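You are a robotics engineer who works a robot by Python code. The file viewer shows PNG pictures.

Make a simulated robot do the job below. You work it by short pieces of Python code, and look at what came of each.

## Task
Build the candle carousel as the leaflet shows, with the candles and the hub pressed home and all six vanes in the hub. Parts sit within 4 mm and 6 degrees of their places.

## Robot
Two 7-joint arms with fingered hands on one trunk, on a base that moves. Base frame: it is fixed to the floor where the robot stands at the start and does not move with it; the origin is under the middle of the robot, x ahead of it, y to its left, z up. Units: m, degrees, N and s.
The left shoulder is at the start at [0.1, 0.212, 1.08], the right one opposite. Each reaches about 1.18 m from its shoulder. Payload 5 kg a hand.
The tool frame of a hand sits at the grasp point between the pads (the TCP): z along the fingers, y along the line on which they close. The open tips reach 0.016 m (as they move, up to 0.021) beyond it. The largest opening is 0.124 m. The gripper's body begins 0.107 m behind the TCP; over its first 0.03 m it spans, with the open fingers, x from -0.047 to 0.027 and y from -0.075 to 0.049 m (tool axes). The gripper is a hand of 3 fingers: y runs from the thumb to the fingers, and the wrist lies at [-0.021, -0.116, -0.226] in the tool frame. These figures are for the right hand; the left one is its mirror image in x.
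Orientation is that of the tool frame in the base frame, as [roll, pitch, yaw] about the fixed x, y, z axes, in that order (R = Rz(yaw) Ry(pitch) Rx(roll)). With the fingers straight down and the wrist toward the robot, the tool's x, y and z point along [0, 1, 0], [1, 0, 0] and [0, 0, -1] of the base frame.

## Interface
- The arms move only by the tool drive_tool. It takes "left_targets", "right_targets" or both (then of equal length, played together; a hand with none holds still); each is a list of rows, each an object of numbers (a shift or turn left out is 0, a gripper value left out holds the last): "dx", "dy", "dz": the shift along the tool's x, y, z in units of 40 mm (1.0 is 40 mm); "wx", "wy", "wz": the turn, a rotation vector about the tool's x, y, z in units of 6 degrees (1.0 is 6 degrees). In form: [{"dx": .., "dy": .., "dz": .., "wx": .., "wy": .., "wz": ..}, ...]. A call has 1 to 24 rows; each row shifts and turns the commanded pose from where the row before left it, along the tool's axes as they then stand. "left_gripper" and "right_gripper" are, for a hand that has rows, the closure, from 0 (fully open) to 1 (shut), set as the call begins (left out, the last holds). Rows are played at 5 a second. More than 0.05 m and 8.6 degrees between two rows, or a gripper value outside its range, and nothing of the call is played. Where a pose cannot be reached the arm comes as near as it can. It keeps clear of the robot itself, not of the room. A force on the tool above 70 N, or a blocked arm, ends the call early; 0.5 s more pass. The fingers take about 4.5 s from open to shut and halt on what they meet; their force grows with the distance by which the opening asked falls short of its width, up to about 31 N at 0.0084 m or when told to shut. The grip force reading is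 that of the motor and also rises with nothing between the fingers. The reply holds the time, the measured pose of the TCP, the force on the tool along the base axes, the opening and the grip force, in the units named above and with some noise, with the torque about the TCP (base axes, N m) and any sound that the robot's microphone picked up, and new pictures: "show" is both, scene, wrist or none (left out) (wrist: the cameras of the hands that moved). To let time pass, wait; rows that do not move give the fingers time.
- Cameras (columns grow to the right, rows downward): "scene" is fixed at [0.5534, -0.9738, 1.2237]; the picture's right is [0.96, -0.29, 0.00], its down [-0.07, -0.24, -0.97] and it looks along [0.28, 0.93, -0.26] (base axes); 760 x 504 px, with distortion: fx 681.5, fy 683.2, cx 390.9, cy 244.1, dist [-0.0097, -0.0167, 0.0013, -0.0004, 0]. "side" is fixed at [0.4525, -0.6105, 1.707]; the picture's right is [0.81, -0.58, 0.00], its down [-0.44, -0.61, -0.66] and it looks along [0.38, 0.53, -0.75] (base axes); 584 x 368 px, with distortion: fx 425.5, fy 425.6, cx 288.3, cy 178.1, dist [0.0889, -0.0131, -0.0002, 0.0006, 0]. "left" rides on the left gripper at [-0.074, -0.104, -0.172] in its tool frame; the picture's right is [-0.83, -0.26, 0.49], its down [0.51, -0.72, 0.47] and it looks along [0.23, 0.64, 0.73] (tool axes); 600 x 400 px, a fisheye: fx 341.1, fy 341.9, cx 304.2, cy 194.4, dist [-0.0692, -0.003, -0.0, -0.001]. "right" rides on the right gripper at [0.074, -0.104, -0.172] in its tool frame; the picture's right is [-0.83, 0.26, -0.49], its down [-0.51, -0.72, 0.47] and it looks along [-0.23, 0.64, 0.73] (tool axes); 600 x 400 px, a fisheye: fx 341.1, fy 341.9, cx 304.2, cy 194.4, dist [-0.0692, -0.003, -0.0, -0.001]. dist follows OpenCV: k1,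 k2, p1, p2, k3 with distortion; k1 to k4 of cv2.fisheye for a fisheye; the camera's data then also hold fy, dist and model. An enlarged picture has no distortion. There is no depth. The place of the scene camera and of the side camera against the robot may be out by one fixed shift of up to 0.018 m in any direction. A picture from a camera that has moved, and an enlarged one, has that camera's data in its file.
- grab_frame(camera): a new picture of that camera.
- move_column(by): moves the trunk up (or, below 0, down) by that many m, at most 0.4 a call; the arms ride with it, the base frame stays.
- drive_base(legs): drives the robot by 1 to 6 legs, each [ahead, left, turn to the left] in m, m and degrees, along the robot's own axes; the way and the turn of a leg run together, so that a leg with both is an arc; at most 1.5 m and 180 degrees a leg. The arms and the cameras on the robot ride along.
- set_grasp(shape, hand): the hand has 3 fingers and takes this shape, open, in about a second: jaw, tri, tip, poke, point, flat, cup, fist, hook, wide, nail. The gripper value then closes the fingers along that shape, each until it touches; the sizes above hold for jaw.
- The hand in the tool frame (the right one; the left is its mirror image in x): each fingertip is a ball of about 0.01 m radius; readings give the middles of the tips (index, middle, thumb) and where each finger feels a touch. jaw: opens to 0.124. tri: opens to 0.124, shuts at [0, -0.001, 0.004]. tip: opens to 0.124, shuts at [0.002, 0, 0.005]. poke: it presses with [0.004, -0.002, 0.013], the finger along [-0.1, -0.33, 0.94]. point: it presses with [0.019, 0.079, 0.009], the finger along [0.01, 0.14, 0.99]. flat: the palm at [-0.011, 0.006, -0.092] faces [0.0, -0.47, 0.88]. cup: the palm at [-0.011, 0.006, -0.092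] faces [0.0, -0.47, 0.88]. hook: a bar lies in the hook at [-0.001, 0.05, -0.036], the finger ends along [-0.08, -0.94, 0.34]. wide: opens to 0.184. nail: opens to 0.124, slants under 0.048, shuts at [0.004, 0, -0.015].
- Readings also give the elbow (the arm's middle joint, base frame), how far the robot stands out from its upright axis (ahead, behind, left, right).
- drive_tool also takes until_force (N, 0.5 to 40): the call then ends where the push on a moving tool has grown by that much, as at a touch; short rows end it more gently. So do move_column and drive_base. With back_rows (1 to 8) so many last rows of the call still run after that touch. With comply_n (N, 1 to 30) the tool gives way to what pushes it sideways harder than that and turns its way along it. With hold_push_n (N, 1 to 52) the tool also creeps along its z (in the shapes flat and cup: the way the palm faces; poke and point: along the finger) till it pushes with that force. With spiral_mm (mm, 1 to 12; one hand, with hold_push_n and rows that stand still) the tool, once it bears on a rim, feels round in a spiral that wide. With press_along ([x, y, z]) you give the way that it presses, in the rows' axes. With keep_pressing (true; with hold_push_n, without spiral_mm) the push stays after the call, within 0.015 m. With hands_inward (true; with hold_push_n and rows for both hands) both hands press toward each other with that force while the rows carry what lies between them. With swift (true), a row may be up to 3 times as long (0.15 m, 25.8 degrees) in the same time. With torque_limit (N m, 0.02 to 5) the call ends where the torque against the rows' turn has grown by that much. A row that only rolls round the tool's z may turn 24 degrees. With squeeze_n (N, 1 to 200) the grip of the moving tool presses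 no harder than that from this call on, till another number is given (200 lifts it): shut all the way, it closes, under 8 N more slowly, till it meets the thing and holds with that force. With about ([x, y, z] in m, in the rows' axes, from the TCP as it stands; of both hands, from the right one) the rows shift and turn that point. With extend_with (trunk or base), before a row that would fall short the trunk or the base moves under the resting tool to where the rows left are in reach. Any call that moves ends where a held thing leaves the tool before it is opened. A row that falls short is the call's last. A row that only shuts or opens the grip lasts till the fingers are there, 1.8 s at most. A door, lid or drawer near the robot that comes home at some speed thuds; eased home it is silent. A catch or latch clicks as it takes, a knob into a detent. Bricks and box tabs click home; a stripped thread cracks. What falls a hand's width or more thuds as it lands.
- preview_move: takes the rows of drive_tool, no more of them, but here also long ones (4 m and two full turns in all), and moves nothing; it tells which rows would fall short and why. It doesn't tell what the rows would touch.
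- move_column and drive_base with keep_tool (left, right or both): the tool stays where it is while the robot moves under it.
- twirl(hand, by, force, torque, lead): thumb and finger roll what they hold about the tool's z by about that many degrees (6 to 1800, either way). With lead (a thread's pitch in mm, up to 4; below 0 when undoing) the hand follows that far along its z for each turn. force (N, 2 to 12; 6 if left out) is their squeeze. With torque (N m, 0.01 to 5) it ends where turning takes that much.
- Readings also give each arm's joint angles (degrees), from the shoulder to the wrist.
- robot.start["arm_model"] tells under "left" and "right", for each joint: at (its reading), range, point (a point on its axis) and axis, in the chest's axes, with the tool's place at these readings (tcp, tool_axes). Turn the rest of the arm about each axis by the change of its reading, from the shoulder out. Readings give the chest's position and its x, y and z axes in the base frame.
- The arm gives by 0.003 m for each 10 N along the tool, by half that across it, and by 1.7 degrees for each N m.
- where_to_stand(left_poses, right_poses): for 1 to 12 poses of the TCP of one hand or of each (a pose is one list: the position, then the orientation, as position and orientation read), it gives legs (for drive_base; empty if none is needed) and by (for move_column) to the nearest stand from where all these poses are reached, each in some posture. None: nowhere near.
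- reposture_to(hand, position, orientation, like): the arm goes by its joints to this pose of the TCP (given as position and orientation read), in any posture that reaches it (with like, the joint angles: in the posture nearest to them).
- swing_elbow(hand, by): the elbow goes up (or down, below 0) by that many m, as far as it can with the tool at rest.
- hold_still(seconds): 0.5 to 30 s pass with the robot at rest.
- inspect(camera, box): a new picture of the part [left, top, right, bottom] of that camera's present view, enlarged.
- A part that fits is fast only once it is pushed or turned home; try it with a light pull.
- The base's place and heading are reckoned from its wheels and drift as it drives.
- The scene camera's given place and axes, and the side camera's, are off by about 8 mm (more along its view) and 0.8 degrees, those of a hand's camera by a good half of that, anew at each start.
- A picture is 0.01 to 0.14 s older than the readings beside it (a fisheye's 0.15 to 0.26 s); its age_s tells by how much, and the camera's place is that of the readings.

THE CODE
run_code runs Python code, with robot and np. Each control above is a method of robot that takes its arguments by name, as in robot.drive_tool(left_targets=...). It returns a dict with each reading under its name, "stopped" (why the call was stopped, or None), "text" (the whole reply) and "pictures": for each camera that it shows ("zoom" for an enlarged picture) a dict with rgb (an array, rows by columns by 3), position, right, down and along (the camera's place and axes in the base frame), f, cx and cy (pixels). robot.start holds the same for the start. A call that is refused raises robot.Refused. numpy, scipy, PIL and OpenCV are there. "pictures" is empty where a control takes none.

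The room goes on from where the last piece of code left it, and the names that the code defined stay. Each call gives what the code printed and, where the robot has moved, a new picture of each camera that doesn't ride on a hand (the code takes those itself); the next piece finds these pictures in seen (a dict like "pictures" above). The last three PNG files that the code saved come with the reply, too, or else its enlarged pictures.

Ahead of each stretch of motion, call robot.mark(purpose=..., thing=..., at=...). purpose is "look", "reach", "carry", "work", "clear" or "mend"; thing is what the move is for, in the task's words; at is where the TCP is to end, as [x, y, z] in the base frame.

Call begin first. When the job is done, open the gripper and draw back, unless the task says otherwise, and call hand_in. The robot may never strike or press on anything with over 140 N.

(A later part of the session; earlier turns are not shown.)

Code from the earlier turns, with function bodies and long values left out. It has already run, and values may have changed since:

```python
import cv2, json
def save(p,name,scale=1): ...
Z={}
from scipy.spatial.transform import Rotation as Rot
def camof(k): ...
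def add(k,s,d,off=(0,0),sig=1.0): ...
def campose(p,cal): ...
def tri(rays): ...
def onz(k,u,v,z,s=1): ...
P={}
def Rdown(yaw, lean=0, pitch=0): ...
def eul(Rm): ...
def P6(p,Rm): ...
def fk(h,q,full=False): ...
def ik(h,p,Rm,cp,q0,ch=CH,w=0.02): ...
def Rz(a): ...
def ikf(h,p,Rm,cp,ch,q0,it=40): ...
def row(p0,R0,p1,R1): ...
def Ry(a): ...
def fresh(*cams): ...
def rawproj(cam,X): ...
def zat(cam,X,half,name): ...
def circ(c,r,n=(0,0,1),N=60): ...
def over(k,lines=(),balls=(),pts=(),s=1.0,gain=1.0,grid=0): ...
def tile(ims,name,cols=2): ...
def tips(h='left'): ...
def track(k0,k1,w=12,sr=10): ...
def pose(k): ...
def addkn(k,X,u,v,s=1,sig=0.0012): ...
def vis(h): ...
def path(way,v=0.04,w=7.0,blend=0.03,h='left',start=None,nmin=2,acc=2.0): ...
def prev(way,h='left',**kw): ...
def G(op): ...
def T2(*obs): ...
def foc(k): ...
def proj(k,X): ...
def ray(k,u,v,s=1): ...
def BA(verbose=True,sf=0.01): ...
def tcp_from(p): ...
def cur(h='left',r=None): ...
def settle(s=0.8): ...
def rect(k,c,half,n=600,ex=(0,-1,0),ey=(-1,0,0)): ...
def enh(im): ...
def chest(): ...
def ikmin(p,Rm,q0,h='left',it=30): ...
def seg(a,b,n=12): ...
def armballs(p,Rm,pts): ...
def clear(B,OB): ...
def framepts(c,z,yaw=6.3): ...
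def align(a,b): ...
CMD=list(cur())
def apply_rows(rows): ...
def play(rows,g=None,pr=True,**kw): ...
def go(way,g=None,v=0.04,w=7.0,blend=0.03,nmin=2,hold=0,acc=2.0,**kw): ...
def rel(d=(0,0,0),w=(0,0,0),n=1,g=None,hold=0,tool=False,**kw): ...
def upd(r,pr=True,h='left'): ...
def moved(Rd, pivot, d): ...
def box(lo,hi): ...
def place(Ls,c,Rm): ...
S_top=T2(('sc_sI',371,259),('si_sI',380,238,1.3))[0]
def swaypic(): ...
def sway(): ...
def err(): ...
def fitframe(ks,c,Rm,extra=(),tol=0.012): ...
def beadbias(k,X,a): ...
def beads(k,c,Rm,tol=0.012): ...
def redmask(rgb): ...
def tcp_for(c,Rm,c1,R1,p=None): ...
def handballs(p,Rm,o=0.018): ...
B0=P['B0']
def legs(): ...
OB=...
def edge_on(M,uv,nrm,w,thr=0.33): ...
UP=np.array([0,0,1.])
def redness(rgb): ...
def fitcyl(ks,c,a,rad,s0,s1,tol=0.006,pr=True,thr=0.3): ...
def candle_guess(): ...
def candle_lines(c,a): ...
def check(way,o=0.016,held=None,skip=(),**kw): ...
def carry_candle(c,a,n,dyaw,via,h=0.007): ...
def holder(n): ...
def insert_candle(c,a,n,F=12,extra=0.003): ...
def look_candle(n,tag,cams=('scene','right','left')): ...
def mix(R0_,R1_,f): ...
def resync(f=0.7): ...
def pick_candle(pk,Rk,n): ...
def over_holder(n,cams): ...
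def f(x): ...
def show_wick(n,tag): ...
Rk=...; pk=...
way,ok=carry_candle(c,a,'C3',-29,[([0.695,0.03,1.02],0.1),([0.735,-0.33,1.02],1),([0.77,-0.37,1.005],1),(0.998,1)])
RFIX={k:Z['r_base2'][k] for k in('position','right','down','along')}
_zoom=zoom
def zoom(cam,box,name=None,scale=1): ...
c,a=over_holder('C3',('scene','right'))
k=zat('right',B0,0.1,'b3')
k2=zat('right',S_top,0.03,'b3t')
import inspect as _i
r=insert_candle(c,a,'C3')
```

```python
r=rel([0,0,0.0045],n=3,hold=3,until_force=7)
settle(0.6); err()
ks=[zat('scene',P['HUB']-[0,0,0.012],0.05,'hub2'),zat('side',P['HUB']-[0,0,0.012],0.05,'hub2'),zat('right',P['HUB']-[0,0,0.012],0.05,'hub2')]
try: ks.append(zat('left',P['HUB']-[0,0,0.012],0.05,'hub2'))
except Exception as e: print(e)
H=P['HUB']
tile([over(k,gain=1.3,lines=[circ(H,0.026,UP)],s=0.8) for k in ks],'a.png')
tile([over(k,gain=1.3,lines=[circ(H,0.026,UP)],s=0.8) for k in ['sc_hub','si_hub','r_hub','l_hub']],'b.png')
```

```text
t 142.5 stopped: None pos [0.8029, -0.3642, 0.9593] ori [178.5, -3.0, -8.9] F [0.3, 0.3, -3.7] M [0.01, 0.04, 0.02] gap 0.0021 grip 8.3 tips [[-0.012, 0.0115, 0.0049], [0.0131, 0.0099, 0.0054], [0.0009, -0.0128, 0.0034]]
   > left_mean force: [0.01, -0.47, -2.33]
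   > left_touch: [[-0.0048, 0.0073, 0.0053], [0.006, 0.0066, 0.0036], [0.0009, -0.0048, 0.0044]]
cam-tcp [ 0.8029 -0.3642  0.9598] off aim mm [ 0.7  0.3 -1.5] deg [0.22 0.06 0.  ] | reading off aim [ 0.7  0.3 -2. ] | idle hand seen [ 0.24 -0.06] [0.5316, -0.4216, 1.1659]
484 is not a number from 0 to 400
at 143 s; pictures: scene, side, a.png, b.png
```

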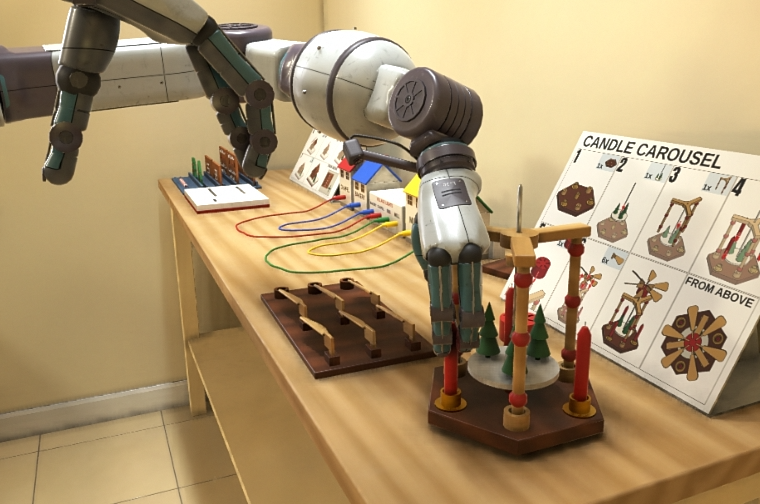

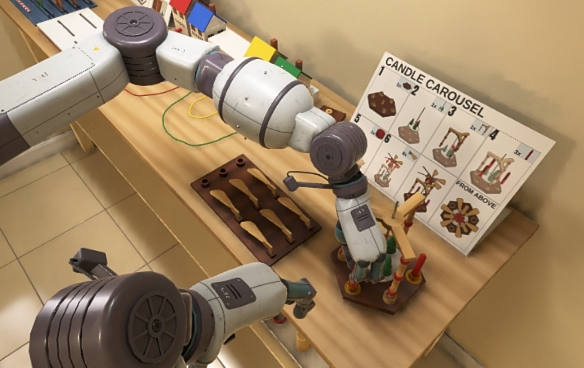

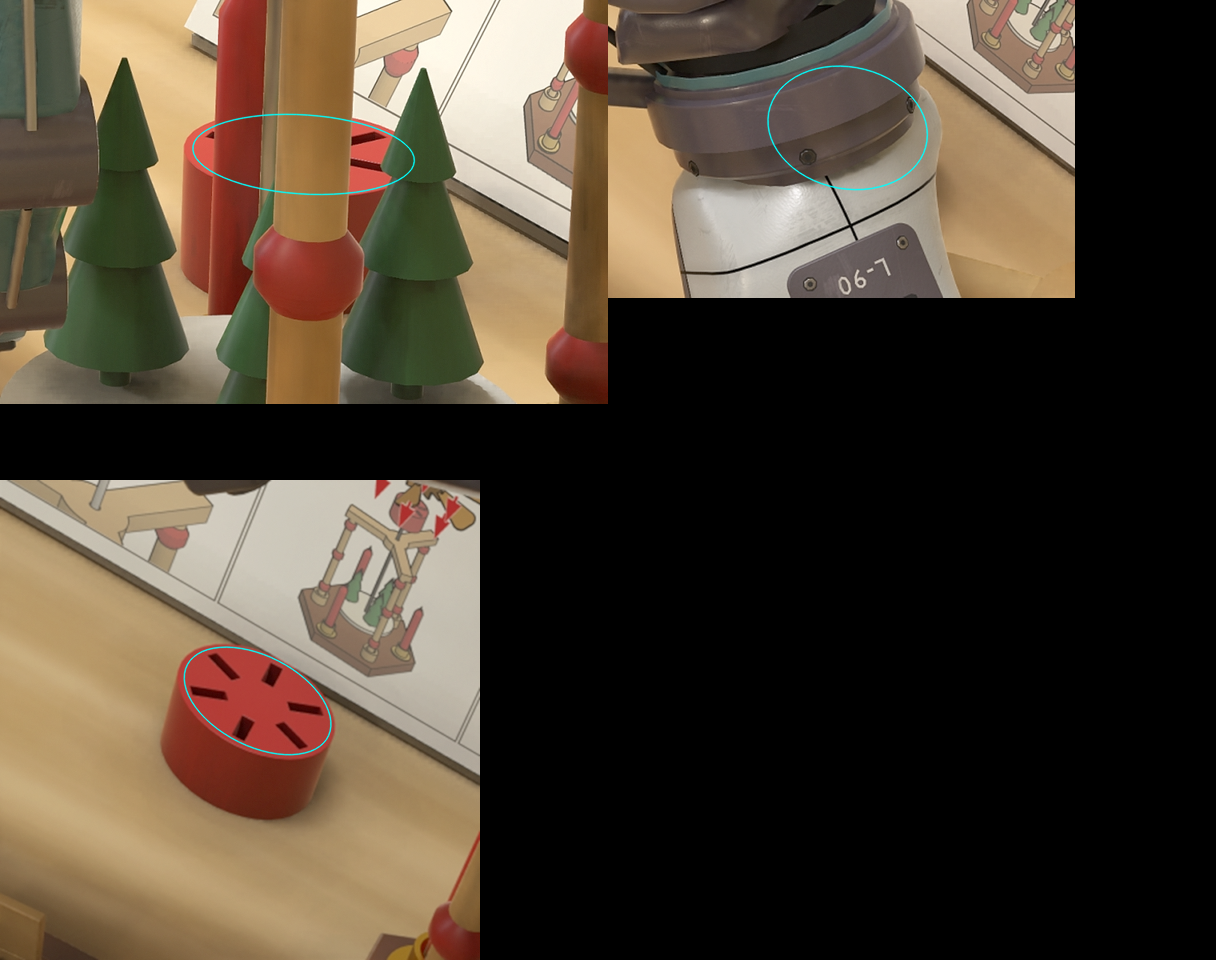

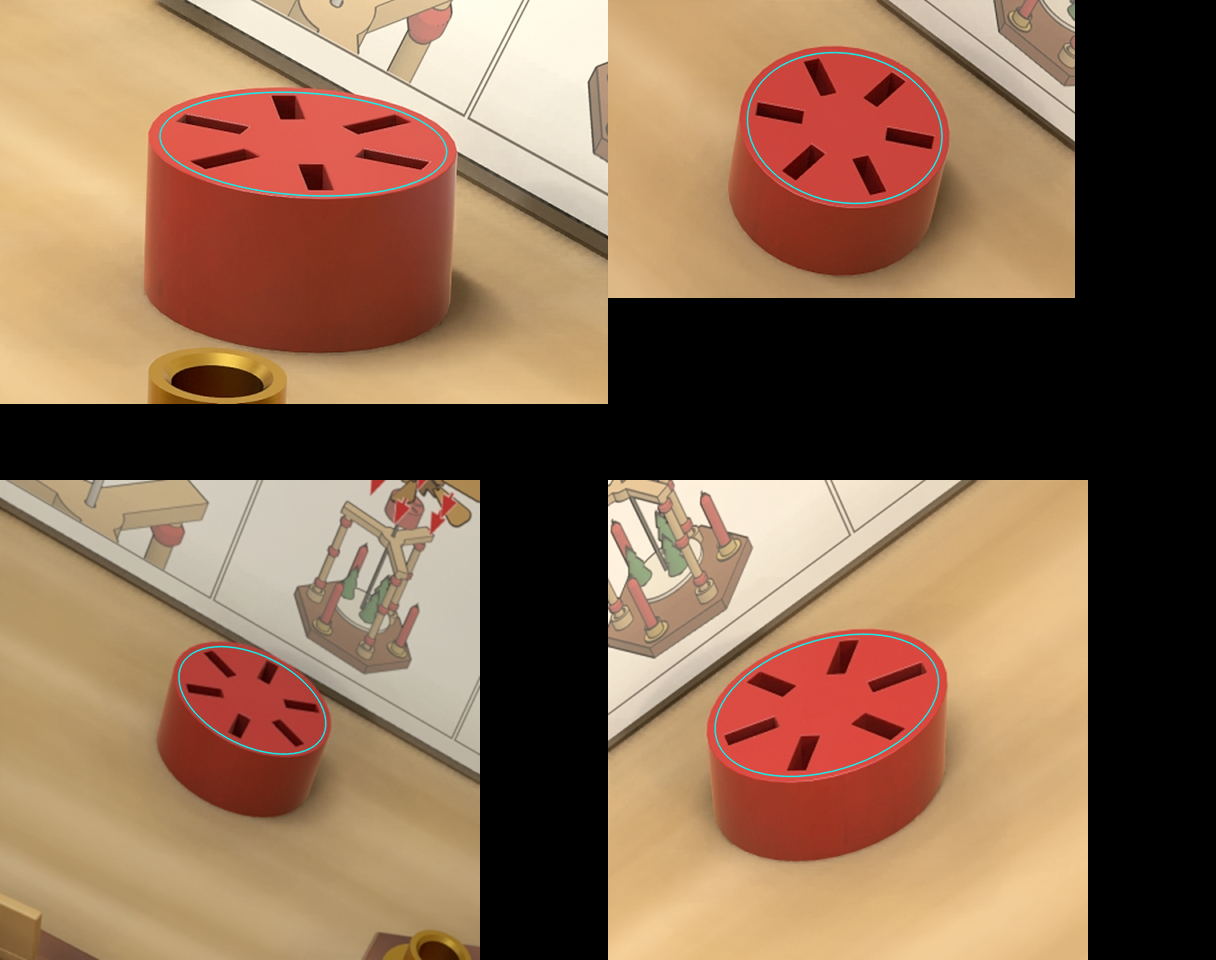

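```python
H=P['HUB']
ims=[rect(k,H,0.035,n=600) for k in ['sc_hub','si_hub','r_hub2','l_hub']]
res=[]
for im,k in zip(ims,['sc_hub','si_hub','r_hub2','l_hub']):
    t=np.linspace(-0.035,0.035,600); X=-t[:,None]+0*t[None,:]; Y=-t[None,:]+0*t[:,None]
    rr=np.hypot(X,Y); g=im[...,0].astype(float); lv=np.median(g[rr<0.008])
    m=((g<0.8*lv)&(rr<0.0258)).astype(np.uint8)
    n,lab,st,cen=cv2.connectedComponentsWithStats(m)
    C=[];dims=[]
    for i in range(1,n):
        if st[i,4]>1000:
            q=np.c_[X[lab==i],Y[lab==i]]; C.append(q.mean(0)); (cx,cy),(w,h),an=cv2.minAreaRect((q*1000).astype(np.float32)); dims.append(sorted([round(w,1),round(h,1)]))
    C=np.array(C); m0=C.mean(0); d=C-m0
    print(k,len(C),m0*1000,np.round(np.hypot(*d.T)*1000,1),np.round(np.degrees(np.arctan2(d[:,1],d[:,0]))%60,1),dims)
tile(ims,'a.png')
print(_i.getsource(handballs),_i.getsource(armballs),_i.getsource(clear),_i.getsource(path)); print({k:(type(v),len(v)) for k,v in OB.items()})
```

```text
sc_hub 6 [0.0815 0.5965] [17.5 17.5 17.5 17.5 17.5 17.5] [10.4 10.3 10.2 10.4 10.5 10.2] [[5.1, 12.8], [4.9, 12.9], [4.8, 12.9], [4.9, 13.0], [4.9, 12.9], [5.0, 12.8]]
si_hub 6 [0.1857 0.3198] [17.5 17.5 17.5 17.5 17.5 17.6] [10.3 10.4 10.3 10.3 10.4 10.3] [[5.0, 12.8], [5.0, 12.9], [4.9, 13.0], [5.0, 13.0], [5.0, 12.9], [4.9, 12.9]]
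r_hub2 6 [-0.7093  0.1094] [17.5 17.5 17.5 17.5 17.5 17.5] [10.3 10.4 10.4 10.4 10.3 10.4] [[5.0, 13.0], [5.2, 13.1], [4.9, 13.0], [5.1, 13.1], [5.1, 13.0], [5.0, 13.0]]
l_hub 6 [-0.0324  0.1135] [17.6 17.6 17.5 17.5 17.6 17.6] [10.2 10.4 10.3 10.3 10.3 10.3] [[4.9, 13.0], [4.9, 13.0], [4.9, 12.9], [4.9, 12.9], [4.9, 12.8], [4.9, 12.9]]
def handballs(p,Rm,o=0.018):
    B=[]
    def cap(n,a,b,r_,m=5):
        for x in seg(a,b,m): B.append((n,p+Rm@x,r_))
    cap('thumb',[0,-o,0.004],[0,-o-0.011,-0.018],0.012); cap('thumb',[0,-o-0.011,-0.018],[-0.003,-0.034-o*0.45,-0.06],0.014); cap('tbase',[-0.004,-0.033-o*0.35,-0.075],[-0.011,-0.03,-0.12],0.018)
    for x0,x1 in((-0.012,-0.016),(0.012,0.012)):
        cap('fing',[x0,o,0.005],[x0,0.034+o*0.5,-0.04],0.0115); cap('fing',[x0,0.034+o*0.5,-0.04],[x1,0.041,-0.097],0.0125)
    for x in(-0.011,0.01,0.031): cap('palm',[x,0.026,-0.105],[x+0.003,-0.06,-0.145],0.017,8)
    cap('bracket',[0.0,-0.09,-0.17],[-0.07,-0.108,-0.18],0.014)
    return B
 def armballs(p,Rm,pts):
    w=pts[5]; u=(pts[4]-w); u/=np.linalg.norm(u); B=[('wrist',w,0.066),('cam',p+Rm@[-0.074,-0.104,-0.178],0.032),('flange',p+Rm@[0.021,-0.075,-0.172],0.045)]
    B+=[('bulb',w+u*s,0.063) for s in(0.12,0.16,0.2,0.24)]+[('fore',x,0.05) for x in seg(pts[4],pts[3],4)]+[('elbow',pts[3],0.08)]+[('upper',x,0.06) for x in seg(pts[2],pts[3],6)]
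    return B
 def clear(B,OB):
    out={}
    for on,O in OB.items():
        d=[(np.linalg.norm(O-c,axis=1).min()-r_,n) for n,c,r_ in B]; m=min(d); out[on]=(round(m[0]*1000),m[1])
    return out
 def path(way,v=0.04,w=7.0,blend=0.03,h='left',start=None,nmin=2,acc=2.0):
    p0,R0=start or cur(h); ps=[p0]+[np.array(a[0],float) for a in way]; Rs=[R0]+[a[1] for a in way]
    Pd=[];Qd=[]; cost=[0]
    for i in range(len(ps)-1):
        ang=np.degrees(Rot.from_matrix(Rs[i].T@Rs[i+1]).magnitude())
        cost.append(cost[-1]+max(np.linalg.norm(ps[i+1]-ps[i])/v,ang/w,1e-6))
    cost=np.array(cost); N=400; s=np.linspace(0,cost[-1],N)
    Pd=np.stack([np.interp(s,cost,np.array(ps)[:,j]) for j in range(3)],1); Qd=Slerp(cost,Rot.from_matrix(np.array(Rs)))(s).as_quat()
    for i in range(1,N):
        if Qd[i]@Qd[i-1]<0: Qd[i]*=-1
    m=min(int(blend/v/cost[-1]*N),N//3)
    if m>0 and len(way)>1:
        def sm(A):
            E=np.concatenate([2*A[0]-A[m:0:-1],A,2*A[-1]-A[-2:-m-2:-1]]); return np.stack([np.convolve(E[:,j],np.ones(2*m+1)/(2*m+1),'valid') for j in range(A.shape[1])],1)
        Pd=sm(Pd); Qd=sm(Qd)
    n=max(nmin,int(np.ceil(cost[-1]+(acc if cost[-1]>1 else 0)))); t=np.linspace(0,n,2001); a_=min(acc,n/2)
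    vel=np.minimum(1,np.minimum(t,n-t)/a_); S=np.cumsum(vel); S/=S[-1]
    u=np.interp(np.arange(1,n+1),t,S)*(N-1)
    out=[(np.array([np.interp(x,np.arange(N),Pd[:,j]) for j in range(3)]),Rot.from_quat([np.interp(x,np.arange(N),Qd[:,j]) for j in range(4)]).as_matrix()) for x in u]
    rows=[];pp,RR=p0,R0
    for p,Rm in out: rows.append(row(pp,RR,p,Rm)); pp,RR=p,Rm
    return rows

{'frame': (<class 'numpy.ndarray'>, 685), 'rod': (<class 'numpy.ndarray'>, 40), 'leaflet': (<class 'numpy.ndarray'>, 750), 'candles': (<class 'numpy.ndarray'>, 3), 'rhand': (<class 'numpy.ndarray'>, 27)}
at 143 s; pictures: a.png
```

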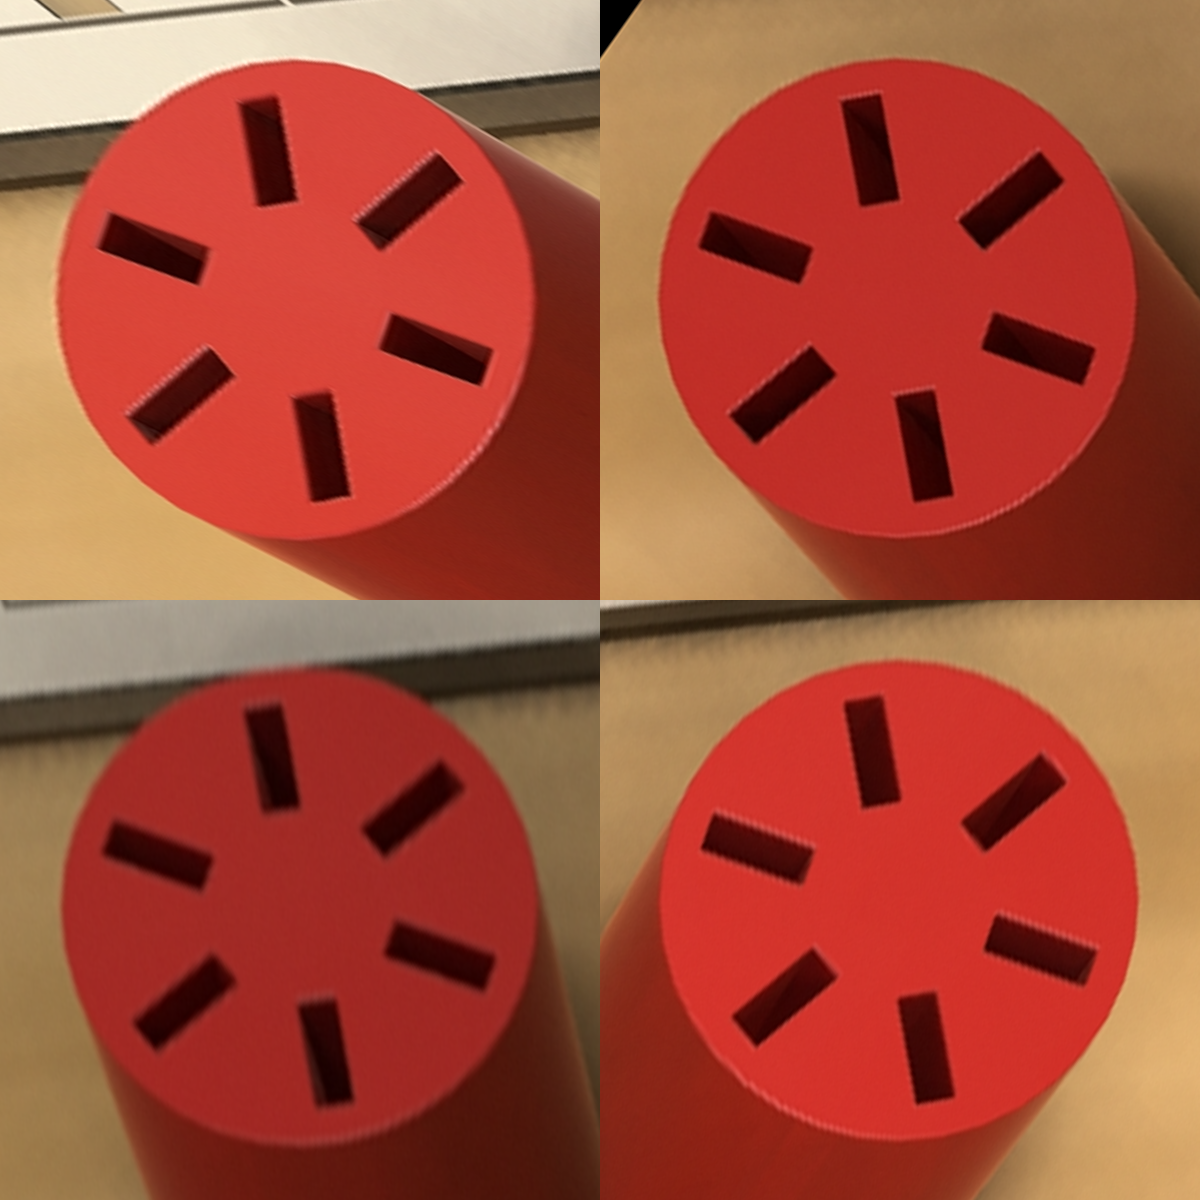

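```python
P['HUB']=np.array([0.9829,-0.1826,0.8892]); H=P['HUB']; HY=10.33
OB['candles']=np.concatenate([seg(P[n],P[n]+[0,0,0.08],12) for n in('C1','C2','C3')])
p0,R0=CMD
w1=[(p0+[-0.001,0,0.04],R0),(p0+[-0.012,0.002,0.135],R0)]
check(w1,o=0.02,blend=0.02)
sv=list(CMD); CMD[:]=w1[-1]
Rh=Rdown(-80)
w2=[(np.array([0.84,-0.25,1.11]),Rdown(-92)),(np.array([0.96,-0.185,1.04]),Rh),(H+[0,0,0.075],Rh),(H+[0,0,0.045],Rh)]
check(w2,o=0.048,blend=0.03)
CMD[:]=sv
prev(w1+w2)
```

```text
clear {'frame': (13, 'palm'), 'rod': (33, 'palm'), 'leaflet': (261, 'fing'), 'candles': (9, 'fing'), 'rhand': (131, 'fing')} joint margin 35 elbow end [0.64 0.16 1.3 ]
clear {'frame': (19, 'fing'), 'rod': (41, 'fing'), 'leaflet': (61, 'fing'), 'candles': (70, 'fing'), 'rhand': (133, 'fing')} joint margin 34 elbow end [0.64 0.21 1.21]
16 every row is in reach
left fingertips at the last pose, as now bent (base frame): [[0.973, -0.196, 0.93], [0.997, -0.191, 0.93], [0.982, -0.171, 0.932]]
at 143 s; pictures: scene, side
```

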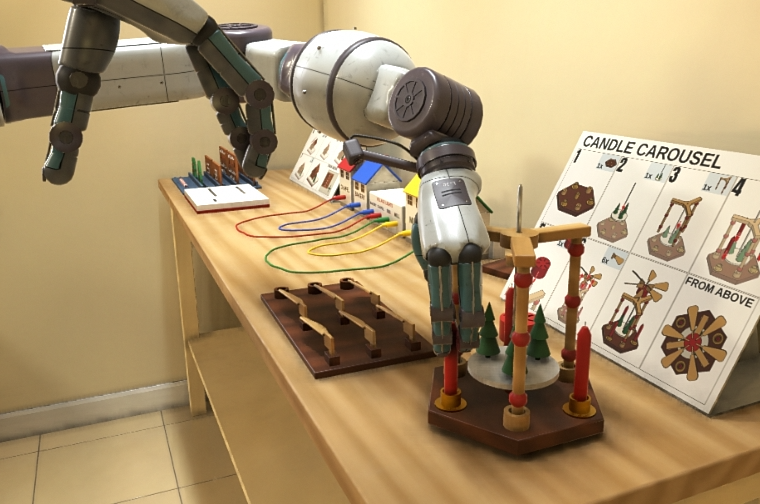

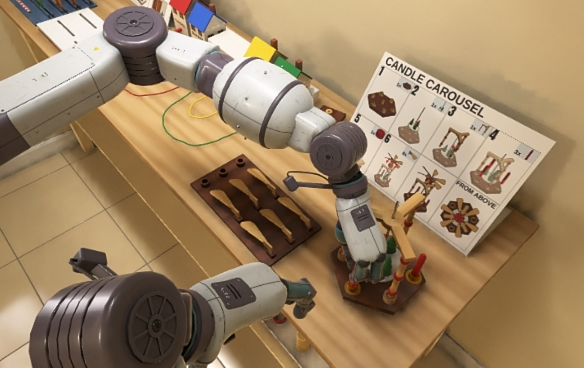

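```python
robot.mark(purpose='clear',thing='candle',at=[float(x) for x in w1[-1][0]])
rel(g=G(0.021),pr=False)
go(w1,v=0.03,blend=0.02,pr=False)
robot.mark(purpose='reach',thing='hub',at=[float(H[0]),float(H[1]),0.886])
w2=[(np.array([0.83,-0.25,1.12]),Rdown(-92)),(np.array([0.96,-0.185,1.04]),Rh),(H+[0,0,0.075],Rh),(H+[0,0,0.035],Rh)]
go(w2,g=G(0.076),blend=0.03)
settle(0.8); err()
def hubl(c,h,R=np.eye(3),Hh=0.028):
    c=np.array(c); L=[circ(c,0.028,R[:,2]),circ(c-R[:,2]*Hh,0.028,R[:,2])]
    for i in range(6):
        M=R@Rz(h+60*i); L.append(c+np.array([[0.011,-0.0025,0],[0.024,-0.0025,0],[0.024,0.0025,0],[0.011,0.0025,0],[0.011,-0.0025,0]])@M.T)
    return L
ks=[zat('left',H,0.06,'hub3'),zat('right',H,0.06,'hub3'),zat('side',H,0.06,'hub3'),zat('scene',B0+[0,0,0.06],0.13,'all3')]
tile([over(k,gain=1.3,lines=hubl(H,HY),balls=[(t,0.01) for t in tips()],pts=[P[n]+[0,0,0.085] for n in('C1','C2','C3')],s=1) for k in ks],'a.png')
```

```text
t 148.9 stopped: None pos [0.9834, -0.1842, 0.9239] ori [179.8, -0.2, 9.9] F [-1.2, 0.1, -0.3] M [-0.02, -0.02, -0.01] gap 0.0753 grip 0.1 tips [[-0.012, 0.0475, 0.0049], [0.0127, 0.0474, 0.0044], [0.0, -0.0494, 0.0037]]
cam-tcp [ 0.9843 -0.1845  0.9235] off aim mm [ 1.4 -1.9 -0.7] deg [-0.06 -0.06 -0.15] | reading off aim [ 0.5 -1.6 -0.3] | idle hand seen [ 0.03 -0.11] [0.5314, -0.4215, 1.166]
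at 149 s; pictures: scene, side, a.png
```

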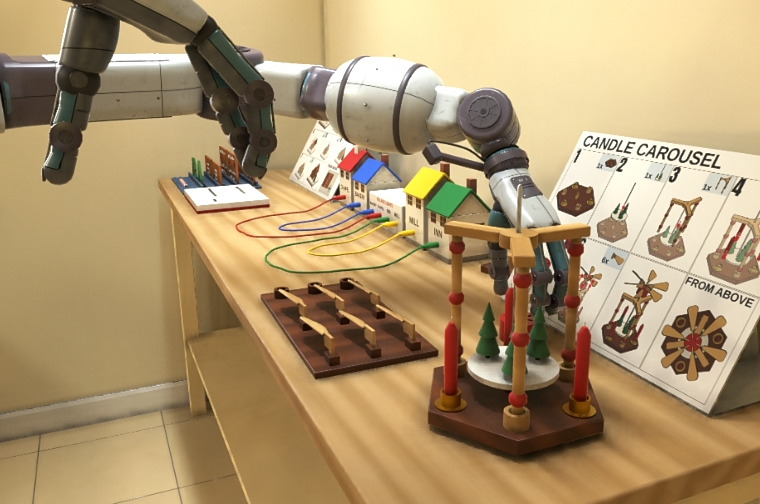

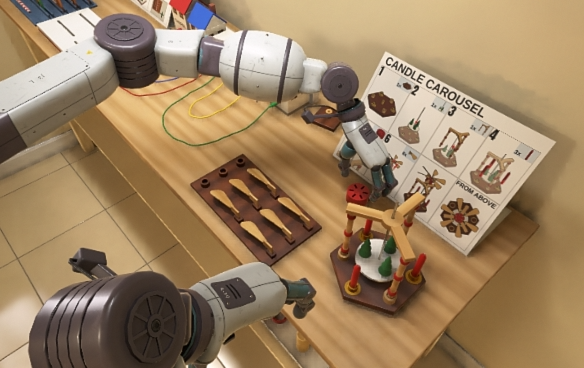

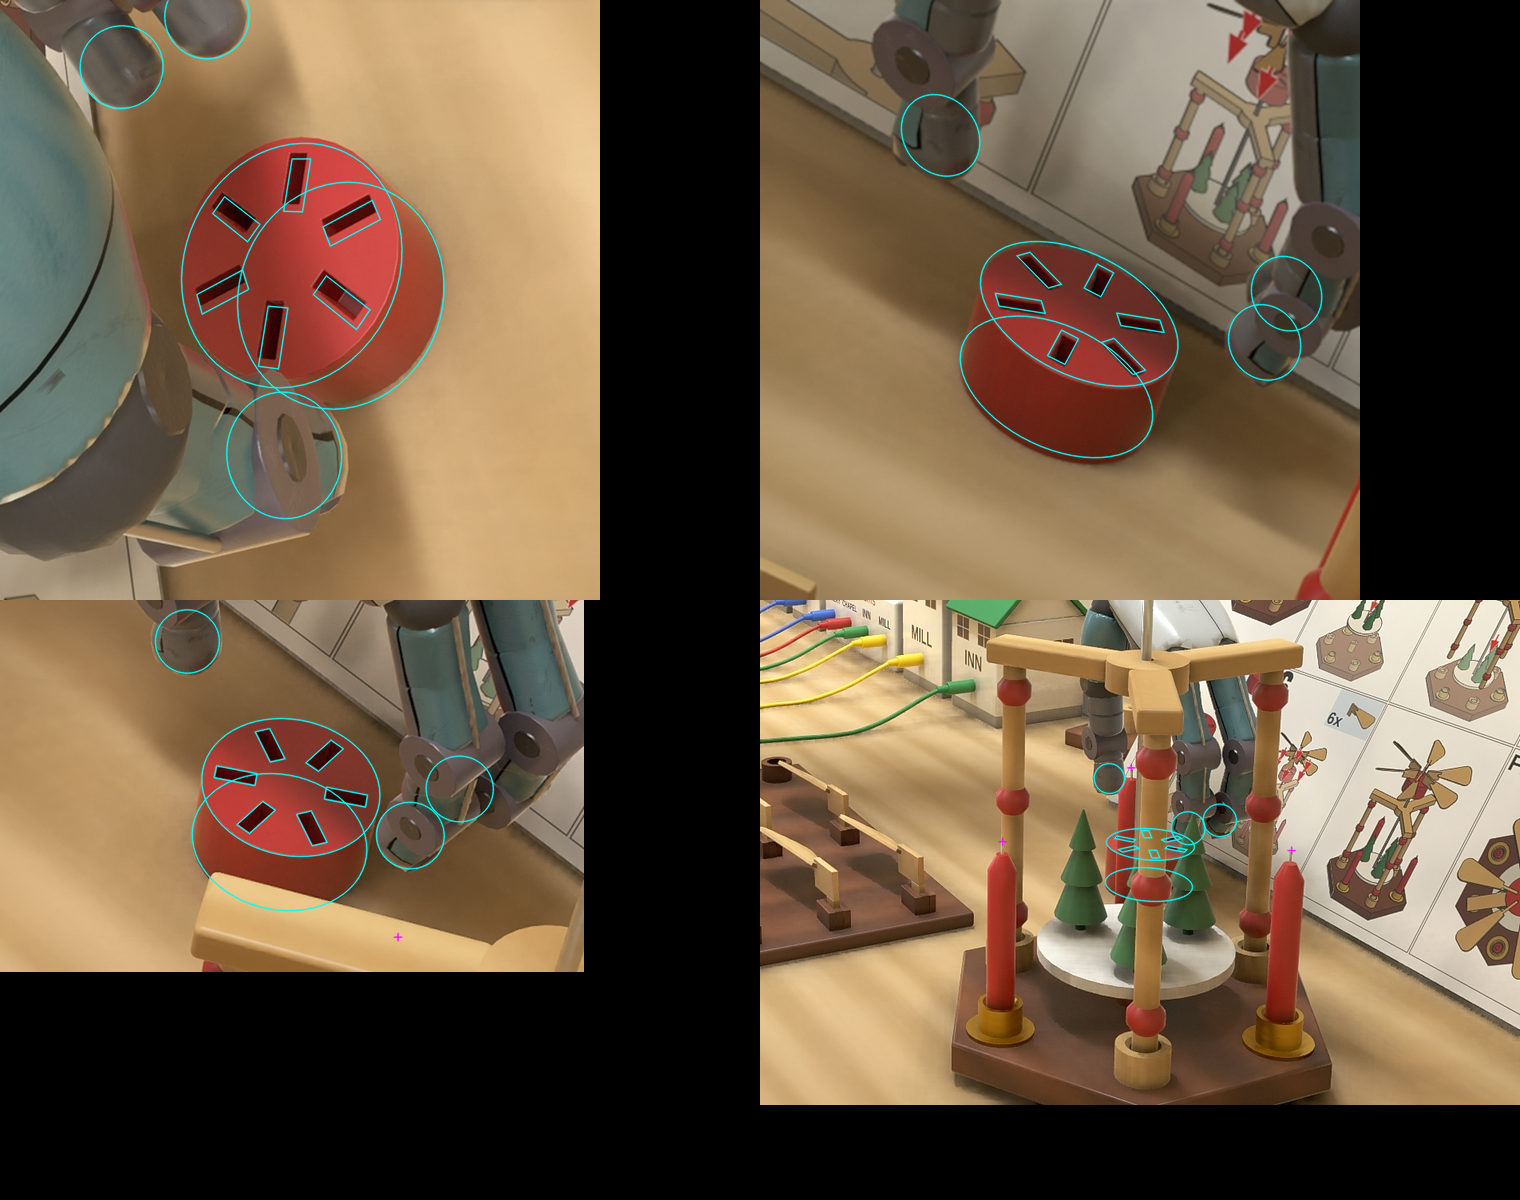

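```python
go([(np.array([H[0]-0.0005,H[1]+0.001,0.8805]),Rh)],v=0.02,g=G(0.068),pr=False)
r=rel(g=1.0,squeeze_n=16,hold=1)
settle(0.8); err()
ks=[zat('left',H,0.06,'hub4'),zat('right',H,0.06,'hub4'),zat('side',H,0.06,'hub4')]
tile([over(k,gain=1.3,lines=hubl(H,HY,Hh=0.03),balls=[(t,0.01) for t in tips()],s=1) for k in ks],'a.png')
```

```text
t 151.9 stopped: None pos [0.9833, -0.1818, 0.8797] ori [179.7, -0.2, 9.9] F [-0.3, 0.8, -1.0] M [-0.03, -0.03, 0.02] gap 0.0462 grip 16.1 tips [[-0.0115, 0.0313, 0.0052], [0.0128, 0.0322, 0.005], [-0.0001, -0.0358, 0.0041]]
   > left_mean force: [-0.04, -0.09, 0.05]
   > left_touch: [[-0.011, 0.0252, 0.0046], [0.0106, 0.025, 0.0047], [-0.001, -0.0276, 0.003]]
cam-tcp [ 0.984  -0.1832  0.8817] off aim mm [ 1.6 -1.6  1.2] deg [-0.2  -0.02 -0.16] | reading off aim [ 0.9 -0.2 -0.8] | idle hand seen [-0.22 -0.08] [0.5312, -0.4216, 1.166]
at 152 s; pictures: scene, side, a.png
```

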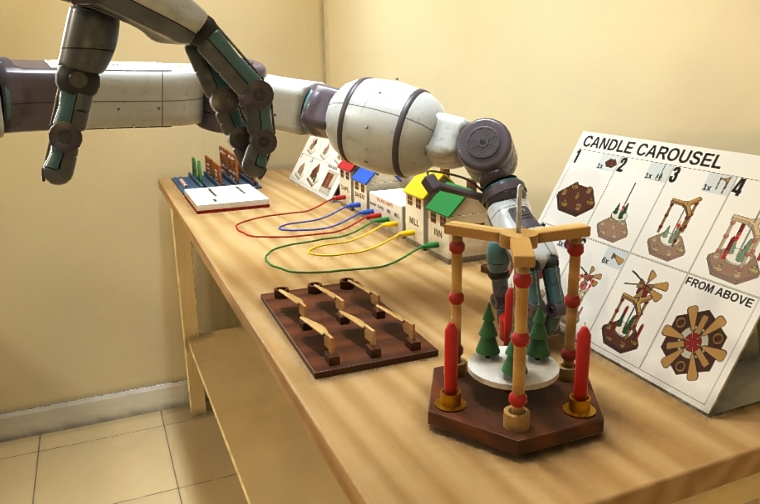

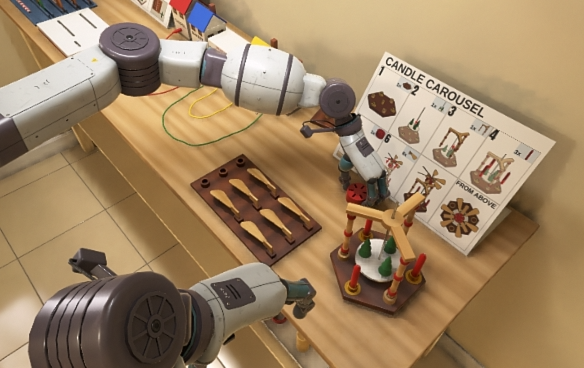

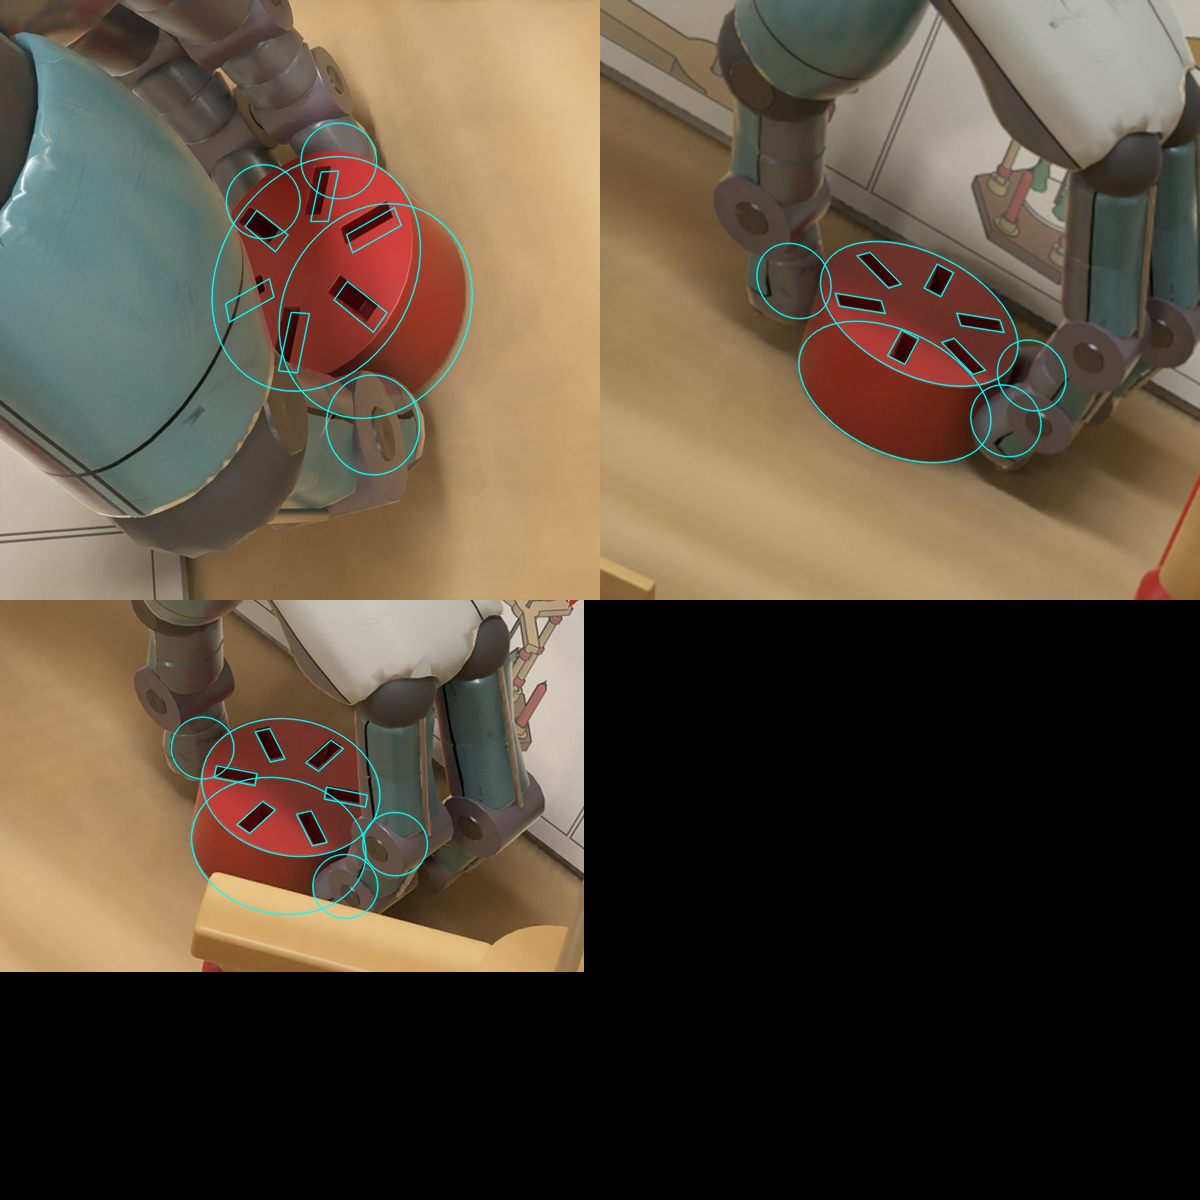

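```python
p0,R0=CMD; hoff=R0.T@(H-p0); Rd=Rz(36-HY); R1=Rd@R0
Ht=S_top+[0,0,0.038]; p1=Ht-R1@hoff
way=[(p0+[0,0,0.05],R0),(p0+[-0.02,-0.01,0.24],mix(R0,R1,0.4)),(p1+[0.01,0.02,0.03],R1),(p1+[0,0,0.012],R1),(p1,R1)]
check(way,o=0.035,held=[(hoff+[0,0,0.015],0.031)],blend=0.02)
robot.mark(purpose='carry',thing='hub',at=[float(p1[0]),float(p1[1]),float(p1[2]-0.025)])
go(way,v=0.035,blend=0.02,acc=3)
settle(0.8); err()
ks=[zat(c_,Ht-[0,0,0.025],0.05,'hub5') for c_ in('scene','side','right','left')]
tile([over(k,gain=1.3,lines=hubl(Ht,36,Hh=0.03),pts=[S_top],s=1) for k in ks],'a.png')
```

```text
clear {'frame': (44, 'held'), 'rod': (-8, 'held'), 'leaflet': (32, 'held'), 'candles': (74, 'fing'), 'rhand': (158, 'cam')} joint margin 23 elbow end [0.62 0.14 1.38]
t 155.7 stopped: None pos [0.8788, -0.3586, 1.143] ori [179.9, -0.3, 35.3] F [0.1, 0.1, -1.0] M [-0.01, -0.01, 0.02] gap 0.0458 grip 15.9 tips [[-0.0115, 0.0313, 0.0052], [0.0128, 0.0322, 0.005], [-0.0001, -0.0358, 0.0041]]
   > left_touch: [[-0.0108, 0.0254, 0.0055], [0.0118, 0.0246, 0.0038], [-0.0005, -0.0283, 0.0033]]
cam-tcp [ 0.8789 -0.3593  1.1419] off aim mm [ 0.6 -0.7 -2.1] deg [ 0.04 -0.25 -0.34] | reading off aim [ 0.6  0.  -1. ] | idle hand seen [-0.12 -0.1 ] [0.5312, -0.4216, 1.166]
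at 156 s; pictures: scene, side, a.png
```

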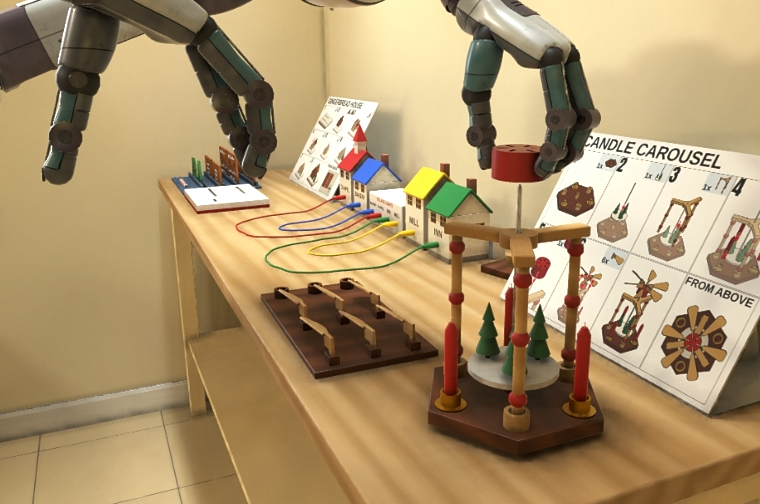

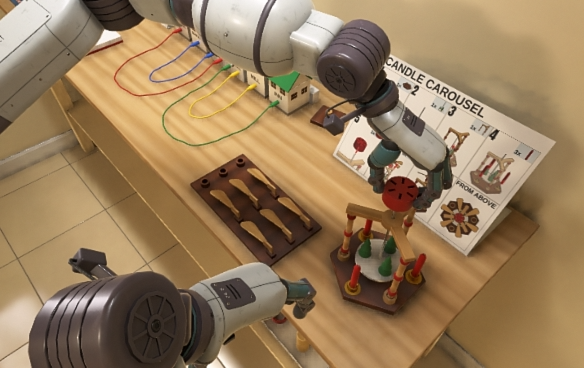

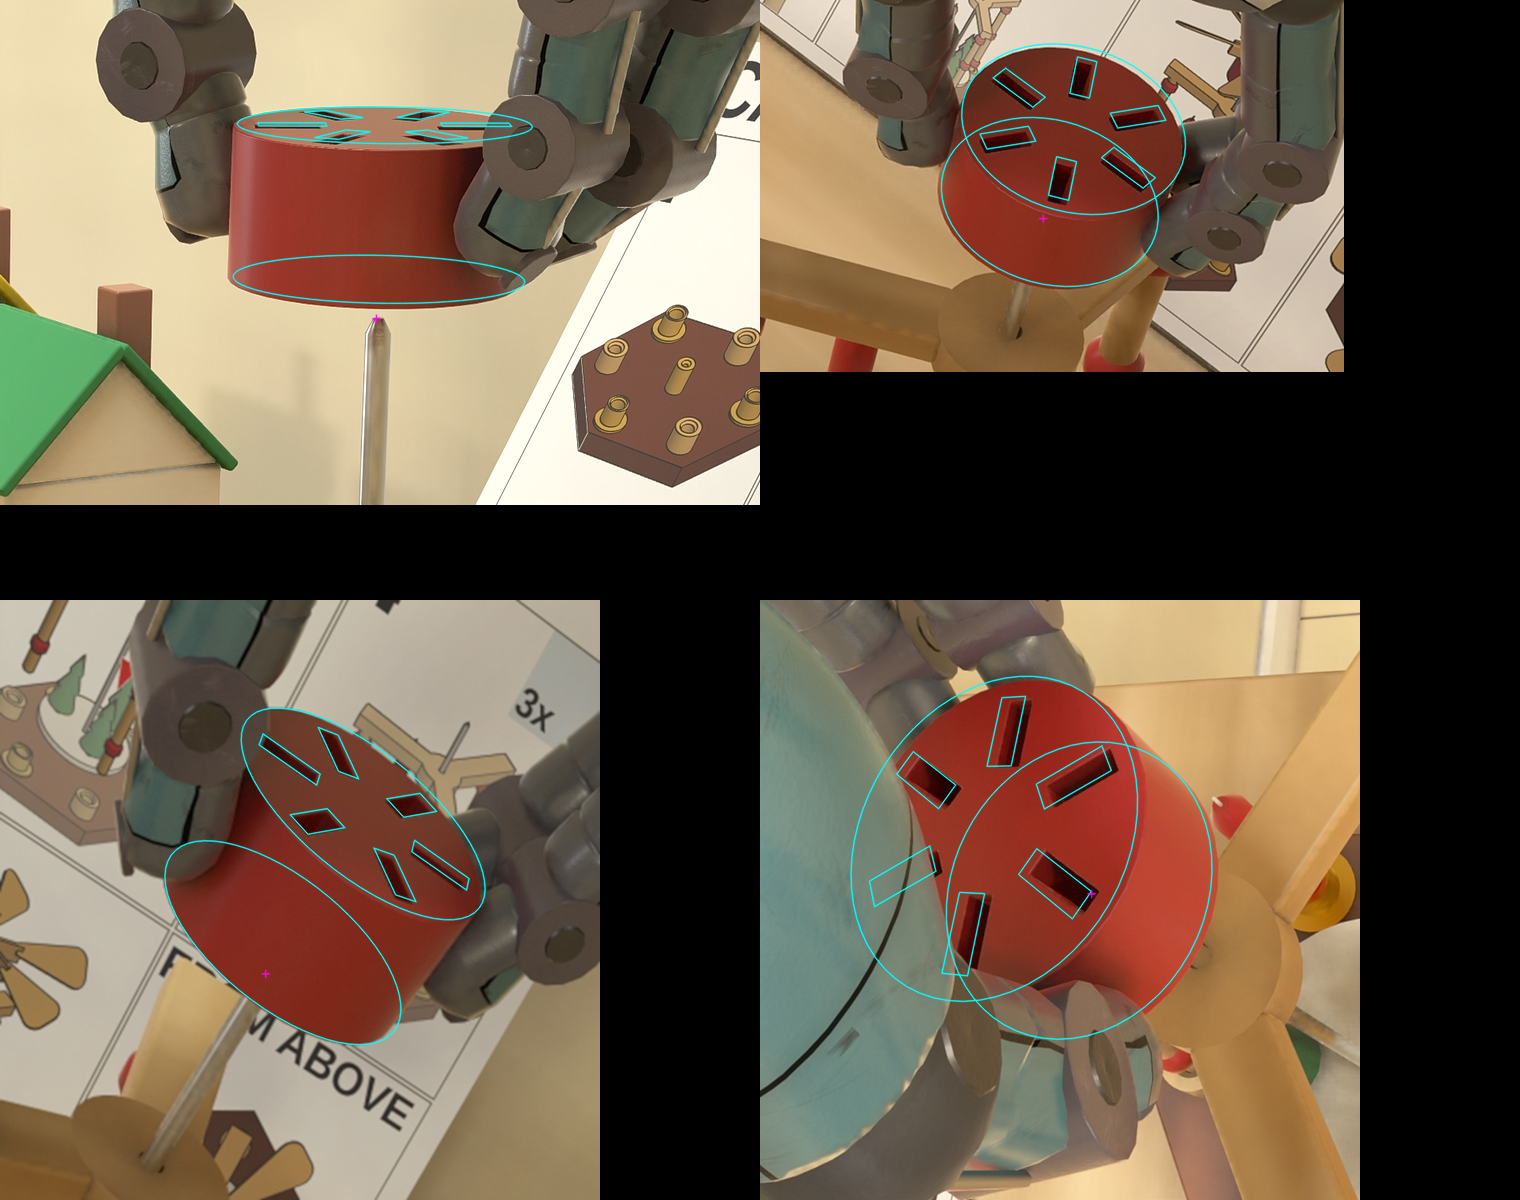

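```python
from scipy.optimize import least_squares
from scipy.ndimage import map_coordinates, gaussian_filter
_LAB={}
def lab(k):
    key=(k,id(Z[k]['rgb']))
    if key not in _LAB:
        if len(_LAB)>24: _LAB.clear()
        _LAB[key]=cv2.GaussianBlur(Z[k]['rgb'].astype(np.float32),(0,0),0.8)
    return _LAB[key]
def find_edges(k,X,T,rng,thr=4):
    uv=proj(k,X); t=proj(k,X+T*1e-4)-uv; t/=np.linalg.norm(t,axis=1)[:,None]+1e-12; n=np.c_[-t[:,1],t[:,0]]
    c,_=pose(k); ppm=Z[k]['f']/np.linalg.norm(X.mean(0)-c)/1000
    s=np.arange(-rng*ppm-1,rng*ppm+1.01,0.25); Q=uv[:,None]+s[None,:,None]*n[:,None]; I=lab(k)
    V=np.stack([map_coordinates(I[...,j],[Q[...,1],Q[...,0]],order=1,mode='nearest') for j in range(3)],-1)
    g=np.linalg.norm(gaussian_filter(V,(0,2,0),order=(0,1,0)),axis=-1)*4
    i=np.argmax(g*np.exp(-0.5*(s/(1.3*rng*ppm))**2),1); gm=g[np.arange(len(i)),i]
    ok=(gm>thr)&(i>2)&(i<len(s)-3)&(uv[:,0]>3)&(uv[:,1]>3)&(uv[:,0]<I.shape[1]-4)&(uv[:,1]<I.shape[0]-4)
    return ok,uv+s[i][:,None]*n,n,ppm
def fitedges(ks,model,c,Rm,rngs=(1.5,1.0,0.6,0.5),free=(1,1,1,1,1,1),wt={},pr=True,shift=()):
    # model(camera position in the part's axes)->(points, tangents); cameras in 'shift' get a free picture offset
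    c=np.array(c,float); free=np.array(free,bool); sh={k:np.zeros(3) for k in ks}
    for rng in rngs:
        D=[]
        for k in ks:
            X,T=model(Rm.T@(pose(k)[0]-c)); ok,q,n,ppm=find_edges(k,c+sh[k]+X@Rm.T,T@Rm.T,rng); D.append((k,X[ok],q[ok],n[ok],ppm))
        def un(x):
            y=np.zeros(6); y[free]=x[:free.sum()]; s2=dict(sh)
            for j,k in enumerate(shift):
                d=c-pose(k)[0]; d/=np.linalg.norm(d); e1=np.cross(d,UP); e1/=np.linalg.norm(e1); e2=np.cross(d,e1); u=x[free.sum()+2*j:][:2]/1000; s2[k]=sh[k]+e1*u[0]+e2*u[1]
            return c+y[:3]/1000,Rot.from_rotvec(np.radians(y[3:])).as_matrix()@Rm,s2
        def f(x,each=False):
            c1,R1,s2=un(x); E=[((proj(k,c1+s2[k]+X@R1.T)-q)*n).sum(1)/ppm*wt.get(k,1) for k,X,q,n,ppm in D]
            return E if each else np.concatenate(E+[x*1e-3])
        o=least_squares(f,np.zeros(free.sum()+2*len(shift)),loss='cauchy',f_scale=max(0.08,rng*0.15)); E=f(o.x,True); c,Rm,sh=un(o.x)
    if pr: print('fit',np.round(c*1000,2),'rpy',np.round(Rot.from_matrix(Rm).as_euler('xyz',degrees=True),2),{k:(int((abs(e)<0.2).sum()),len(e),round(float(np.median(abs(e))),3)) for k,e in zip(ks,E) if len(e)},{k:np.round(sh[k]*1000,1) for k in shift})
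    return c,Rm
def polyedges(pl,step=0.0012,trim=0.0006):
    X=[];T=[]
    for a_,b_ in zip(pl[:-1],pl[1:]):
        a_=np.array(a_,float);b_=np.array(b_,float); L=np.linalg.norm(b_-a_); t=(b_-a_)/L
        for s in np.linspace(trim,L-trim,max(2,int(L/step))): X.append(a_+t*s);T.append(t)
    return X,T
def hubmodel(cam,slots=range(6)):
    X=[];T=[]; ah=np.arctan2(cam[1],cam[0])
    for t in np.linspace(0,2*np.pi,120,endpoint=False):
        X.append([0.028*np.cos(t),0.028*np.sin(t),0]);T.append([-np.sin(t),np.cos(t),0])
        if np.cos(t-ah)>0.1: X.append([0.028*np.cos(t),0.028*np.sin(t),-0.03]);T.append([-np.sin(t),np.cos(t),0])
    b=np.arccos(0.028/np.hypot(*cam[:2]))
    for t in(ah+b,ah-b):
        x,tt=polyedges([[0.028*np.cos(t),0.028*np.sin(t),0],[0.028*np.cos(t),0.028*np.sin(t),-0.03]]);X+=x;T+=tt
    if cam[2]/np.linalg.norm(cam)>0.3:
        for i in slots:
            x,tt=polyedges(np.array([[0.011,-0.0025,0],[0.024,-0.0025,0],[0.024,0.0025,0],[0.011,0.0025,0],[0.011,-0.0025,0]])@Rz(60*i).T);X+=x;T+=tt
    return np.array(X),np.array(T)
hc,hR=fitedges(['sc_hub5','si_hub5'],hubmodel,Ht-[0,0,0.0007],Rz(36))
hc,hR=fitedges(['sc_hub5','si_hub5','r_hub5'],hubmodel,hc,hR,shift=['r_hub5'])
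print('bottom centre - tip',(hc-hR[:,2]*0.03-S_top)*1000)
ks=[zat('scene',S_top,0.012,'tp'),zat('side',S_top-[0,0,0.04],0.014,'tp'),zat('right',S_top-[0,0,0.03],0.025,'tp')]
def rodl(k,a_=B0,b_=S_top,r_=0.0025):
    d=b_-pose(k)[0]; e=np.cross(d,UP); e/=np.linalg.norm(e); return [seg(a_+(b_-a_)*0.75+s*r_*e,b_+s*r_*e,5) for s in(-1,1)]
tile([over(k,gain=1.3,lines=hubl(hc,0,hR,Hh=0.03),pts=[S_top],s=1) for k in['sc_hub5','si_hub5']]+[over(k,gain=1.3,lines=rodl(k),pts=[S_top],s=1) for k in ks],'a.png')
```

```text
fit [ 877.94 -359.8  1152.26] rpy [ 1.06 -0.77 36.38] {'sc_hub5': (164, 184, 0.049), 'si_hub5': (251, 382, 0.156)} {}
fit [ 878.05 -359.68 1152.24] rpy [ 1.12 -0.8  36.74] {'sc_hub5': (166, 183, 0.05), 'si_hub5': (265, 381, 0.164), 'r_hub5': (203, 339, 0.14)} {'r_hub5': array([0.1, 0.6, 0.3])}
bottom centre - tip [-1.0907  0.3401  7.5195]
at 156 s; pictures: a.png
```

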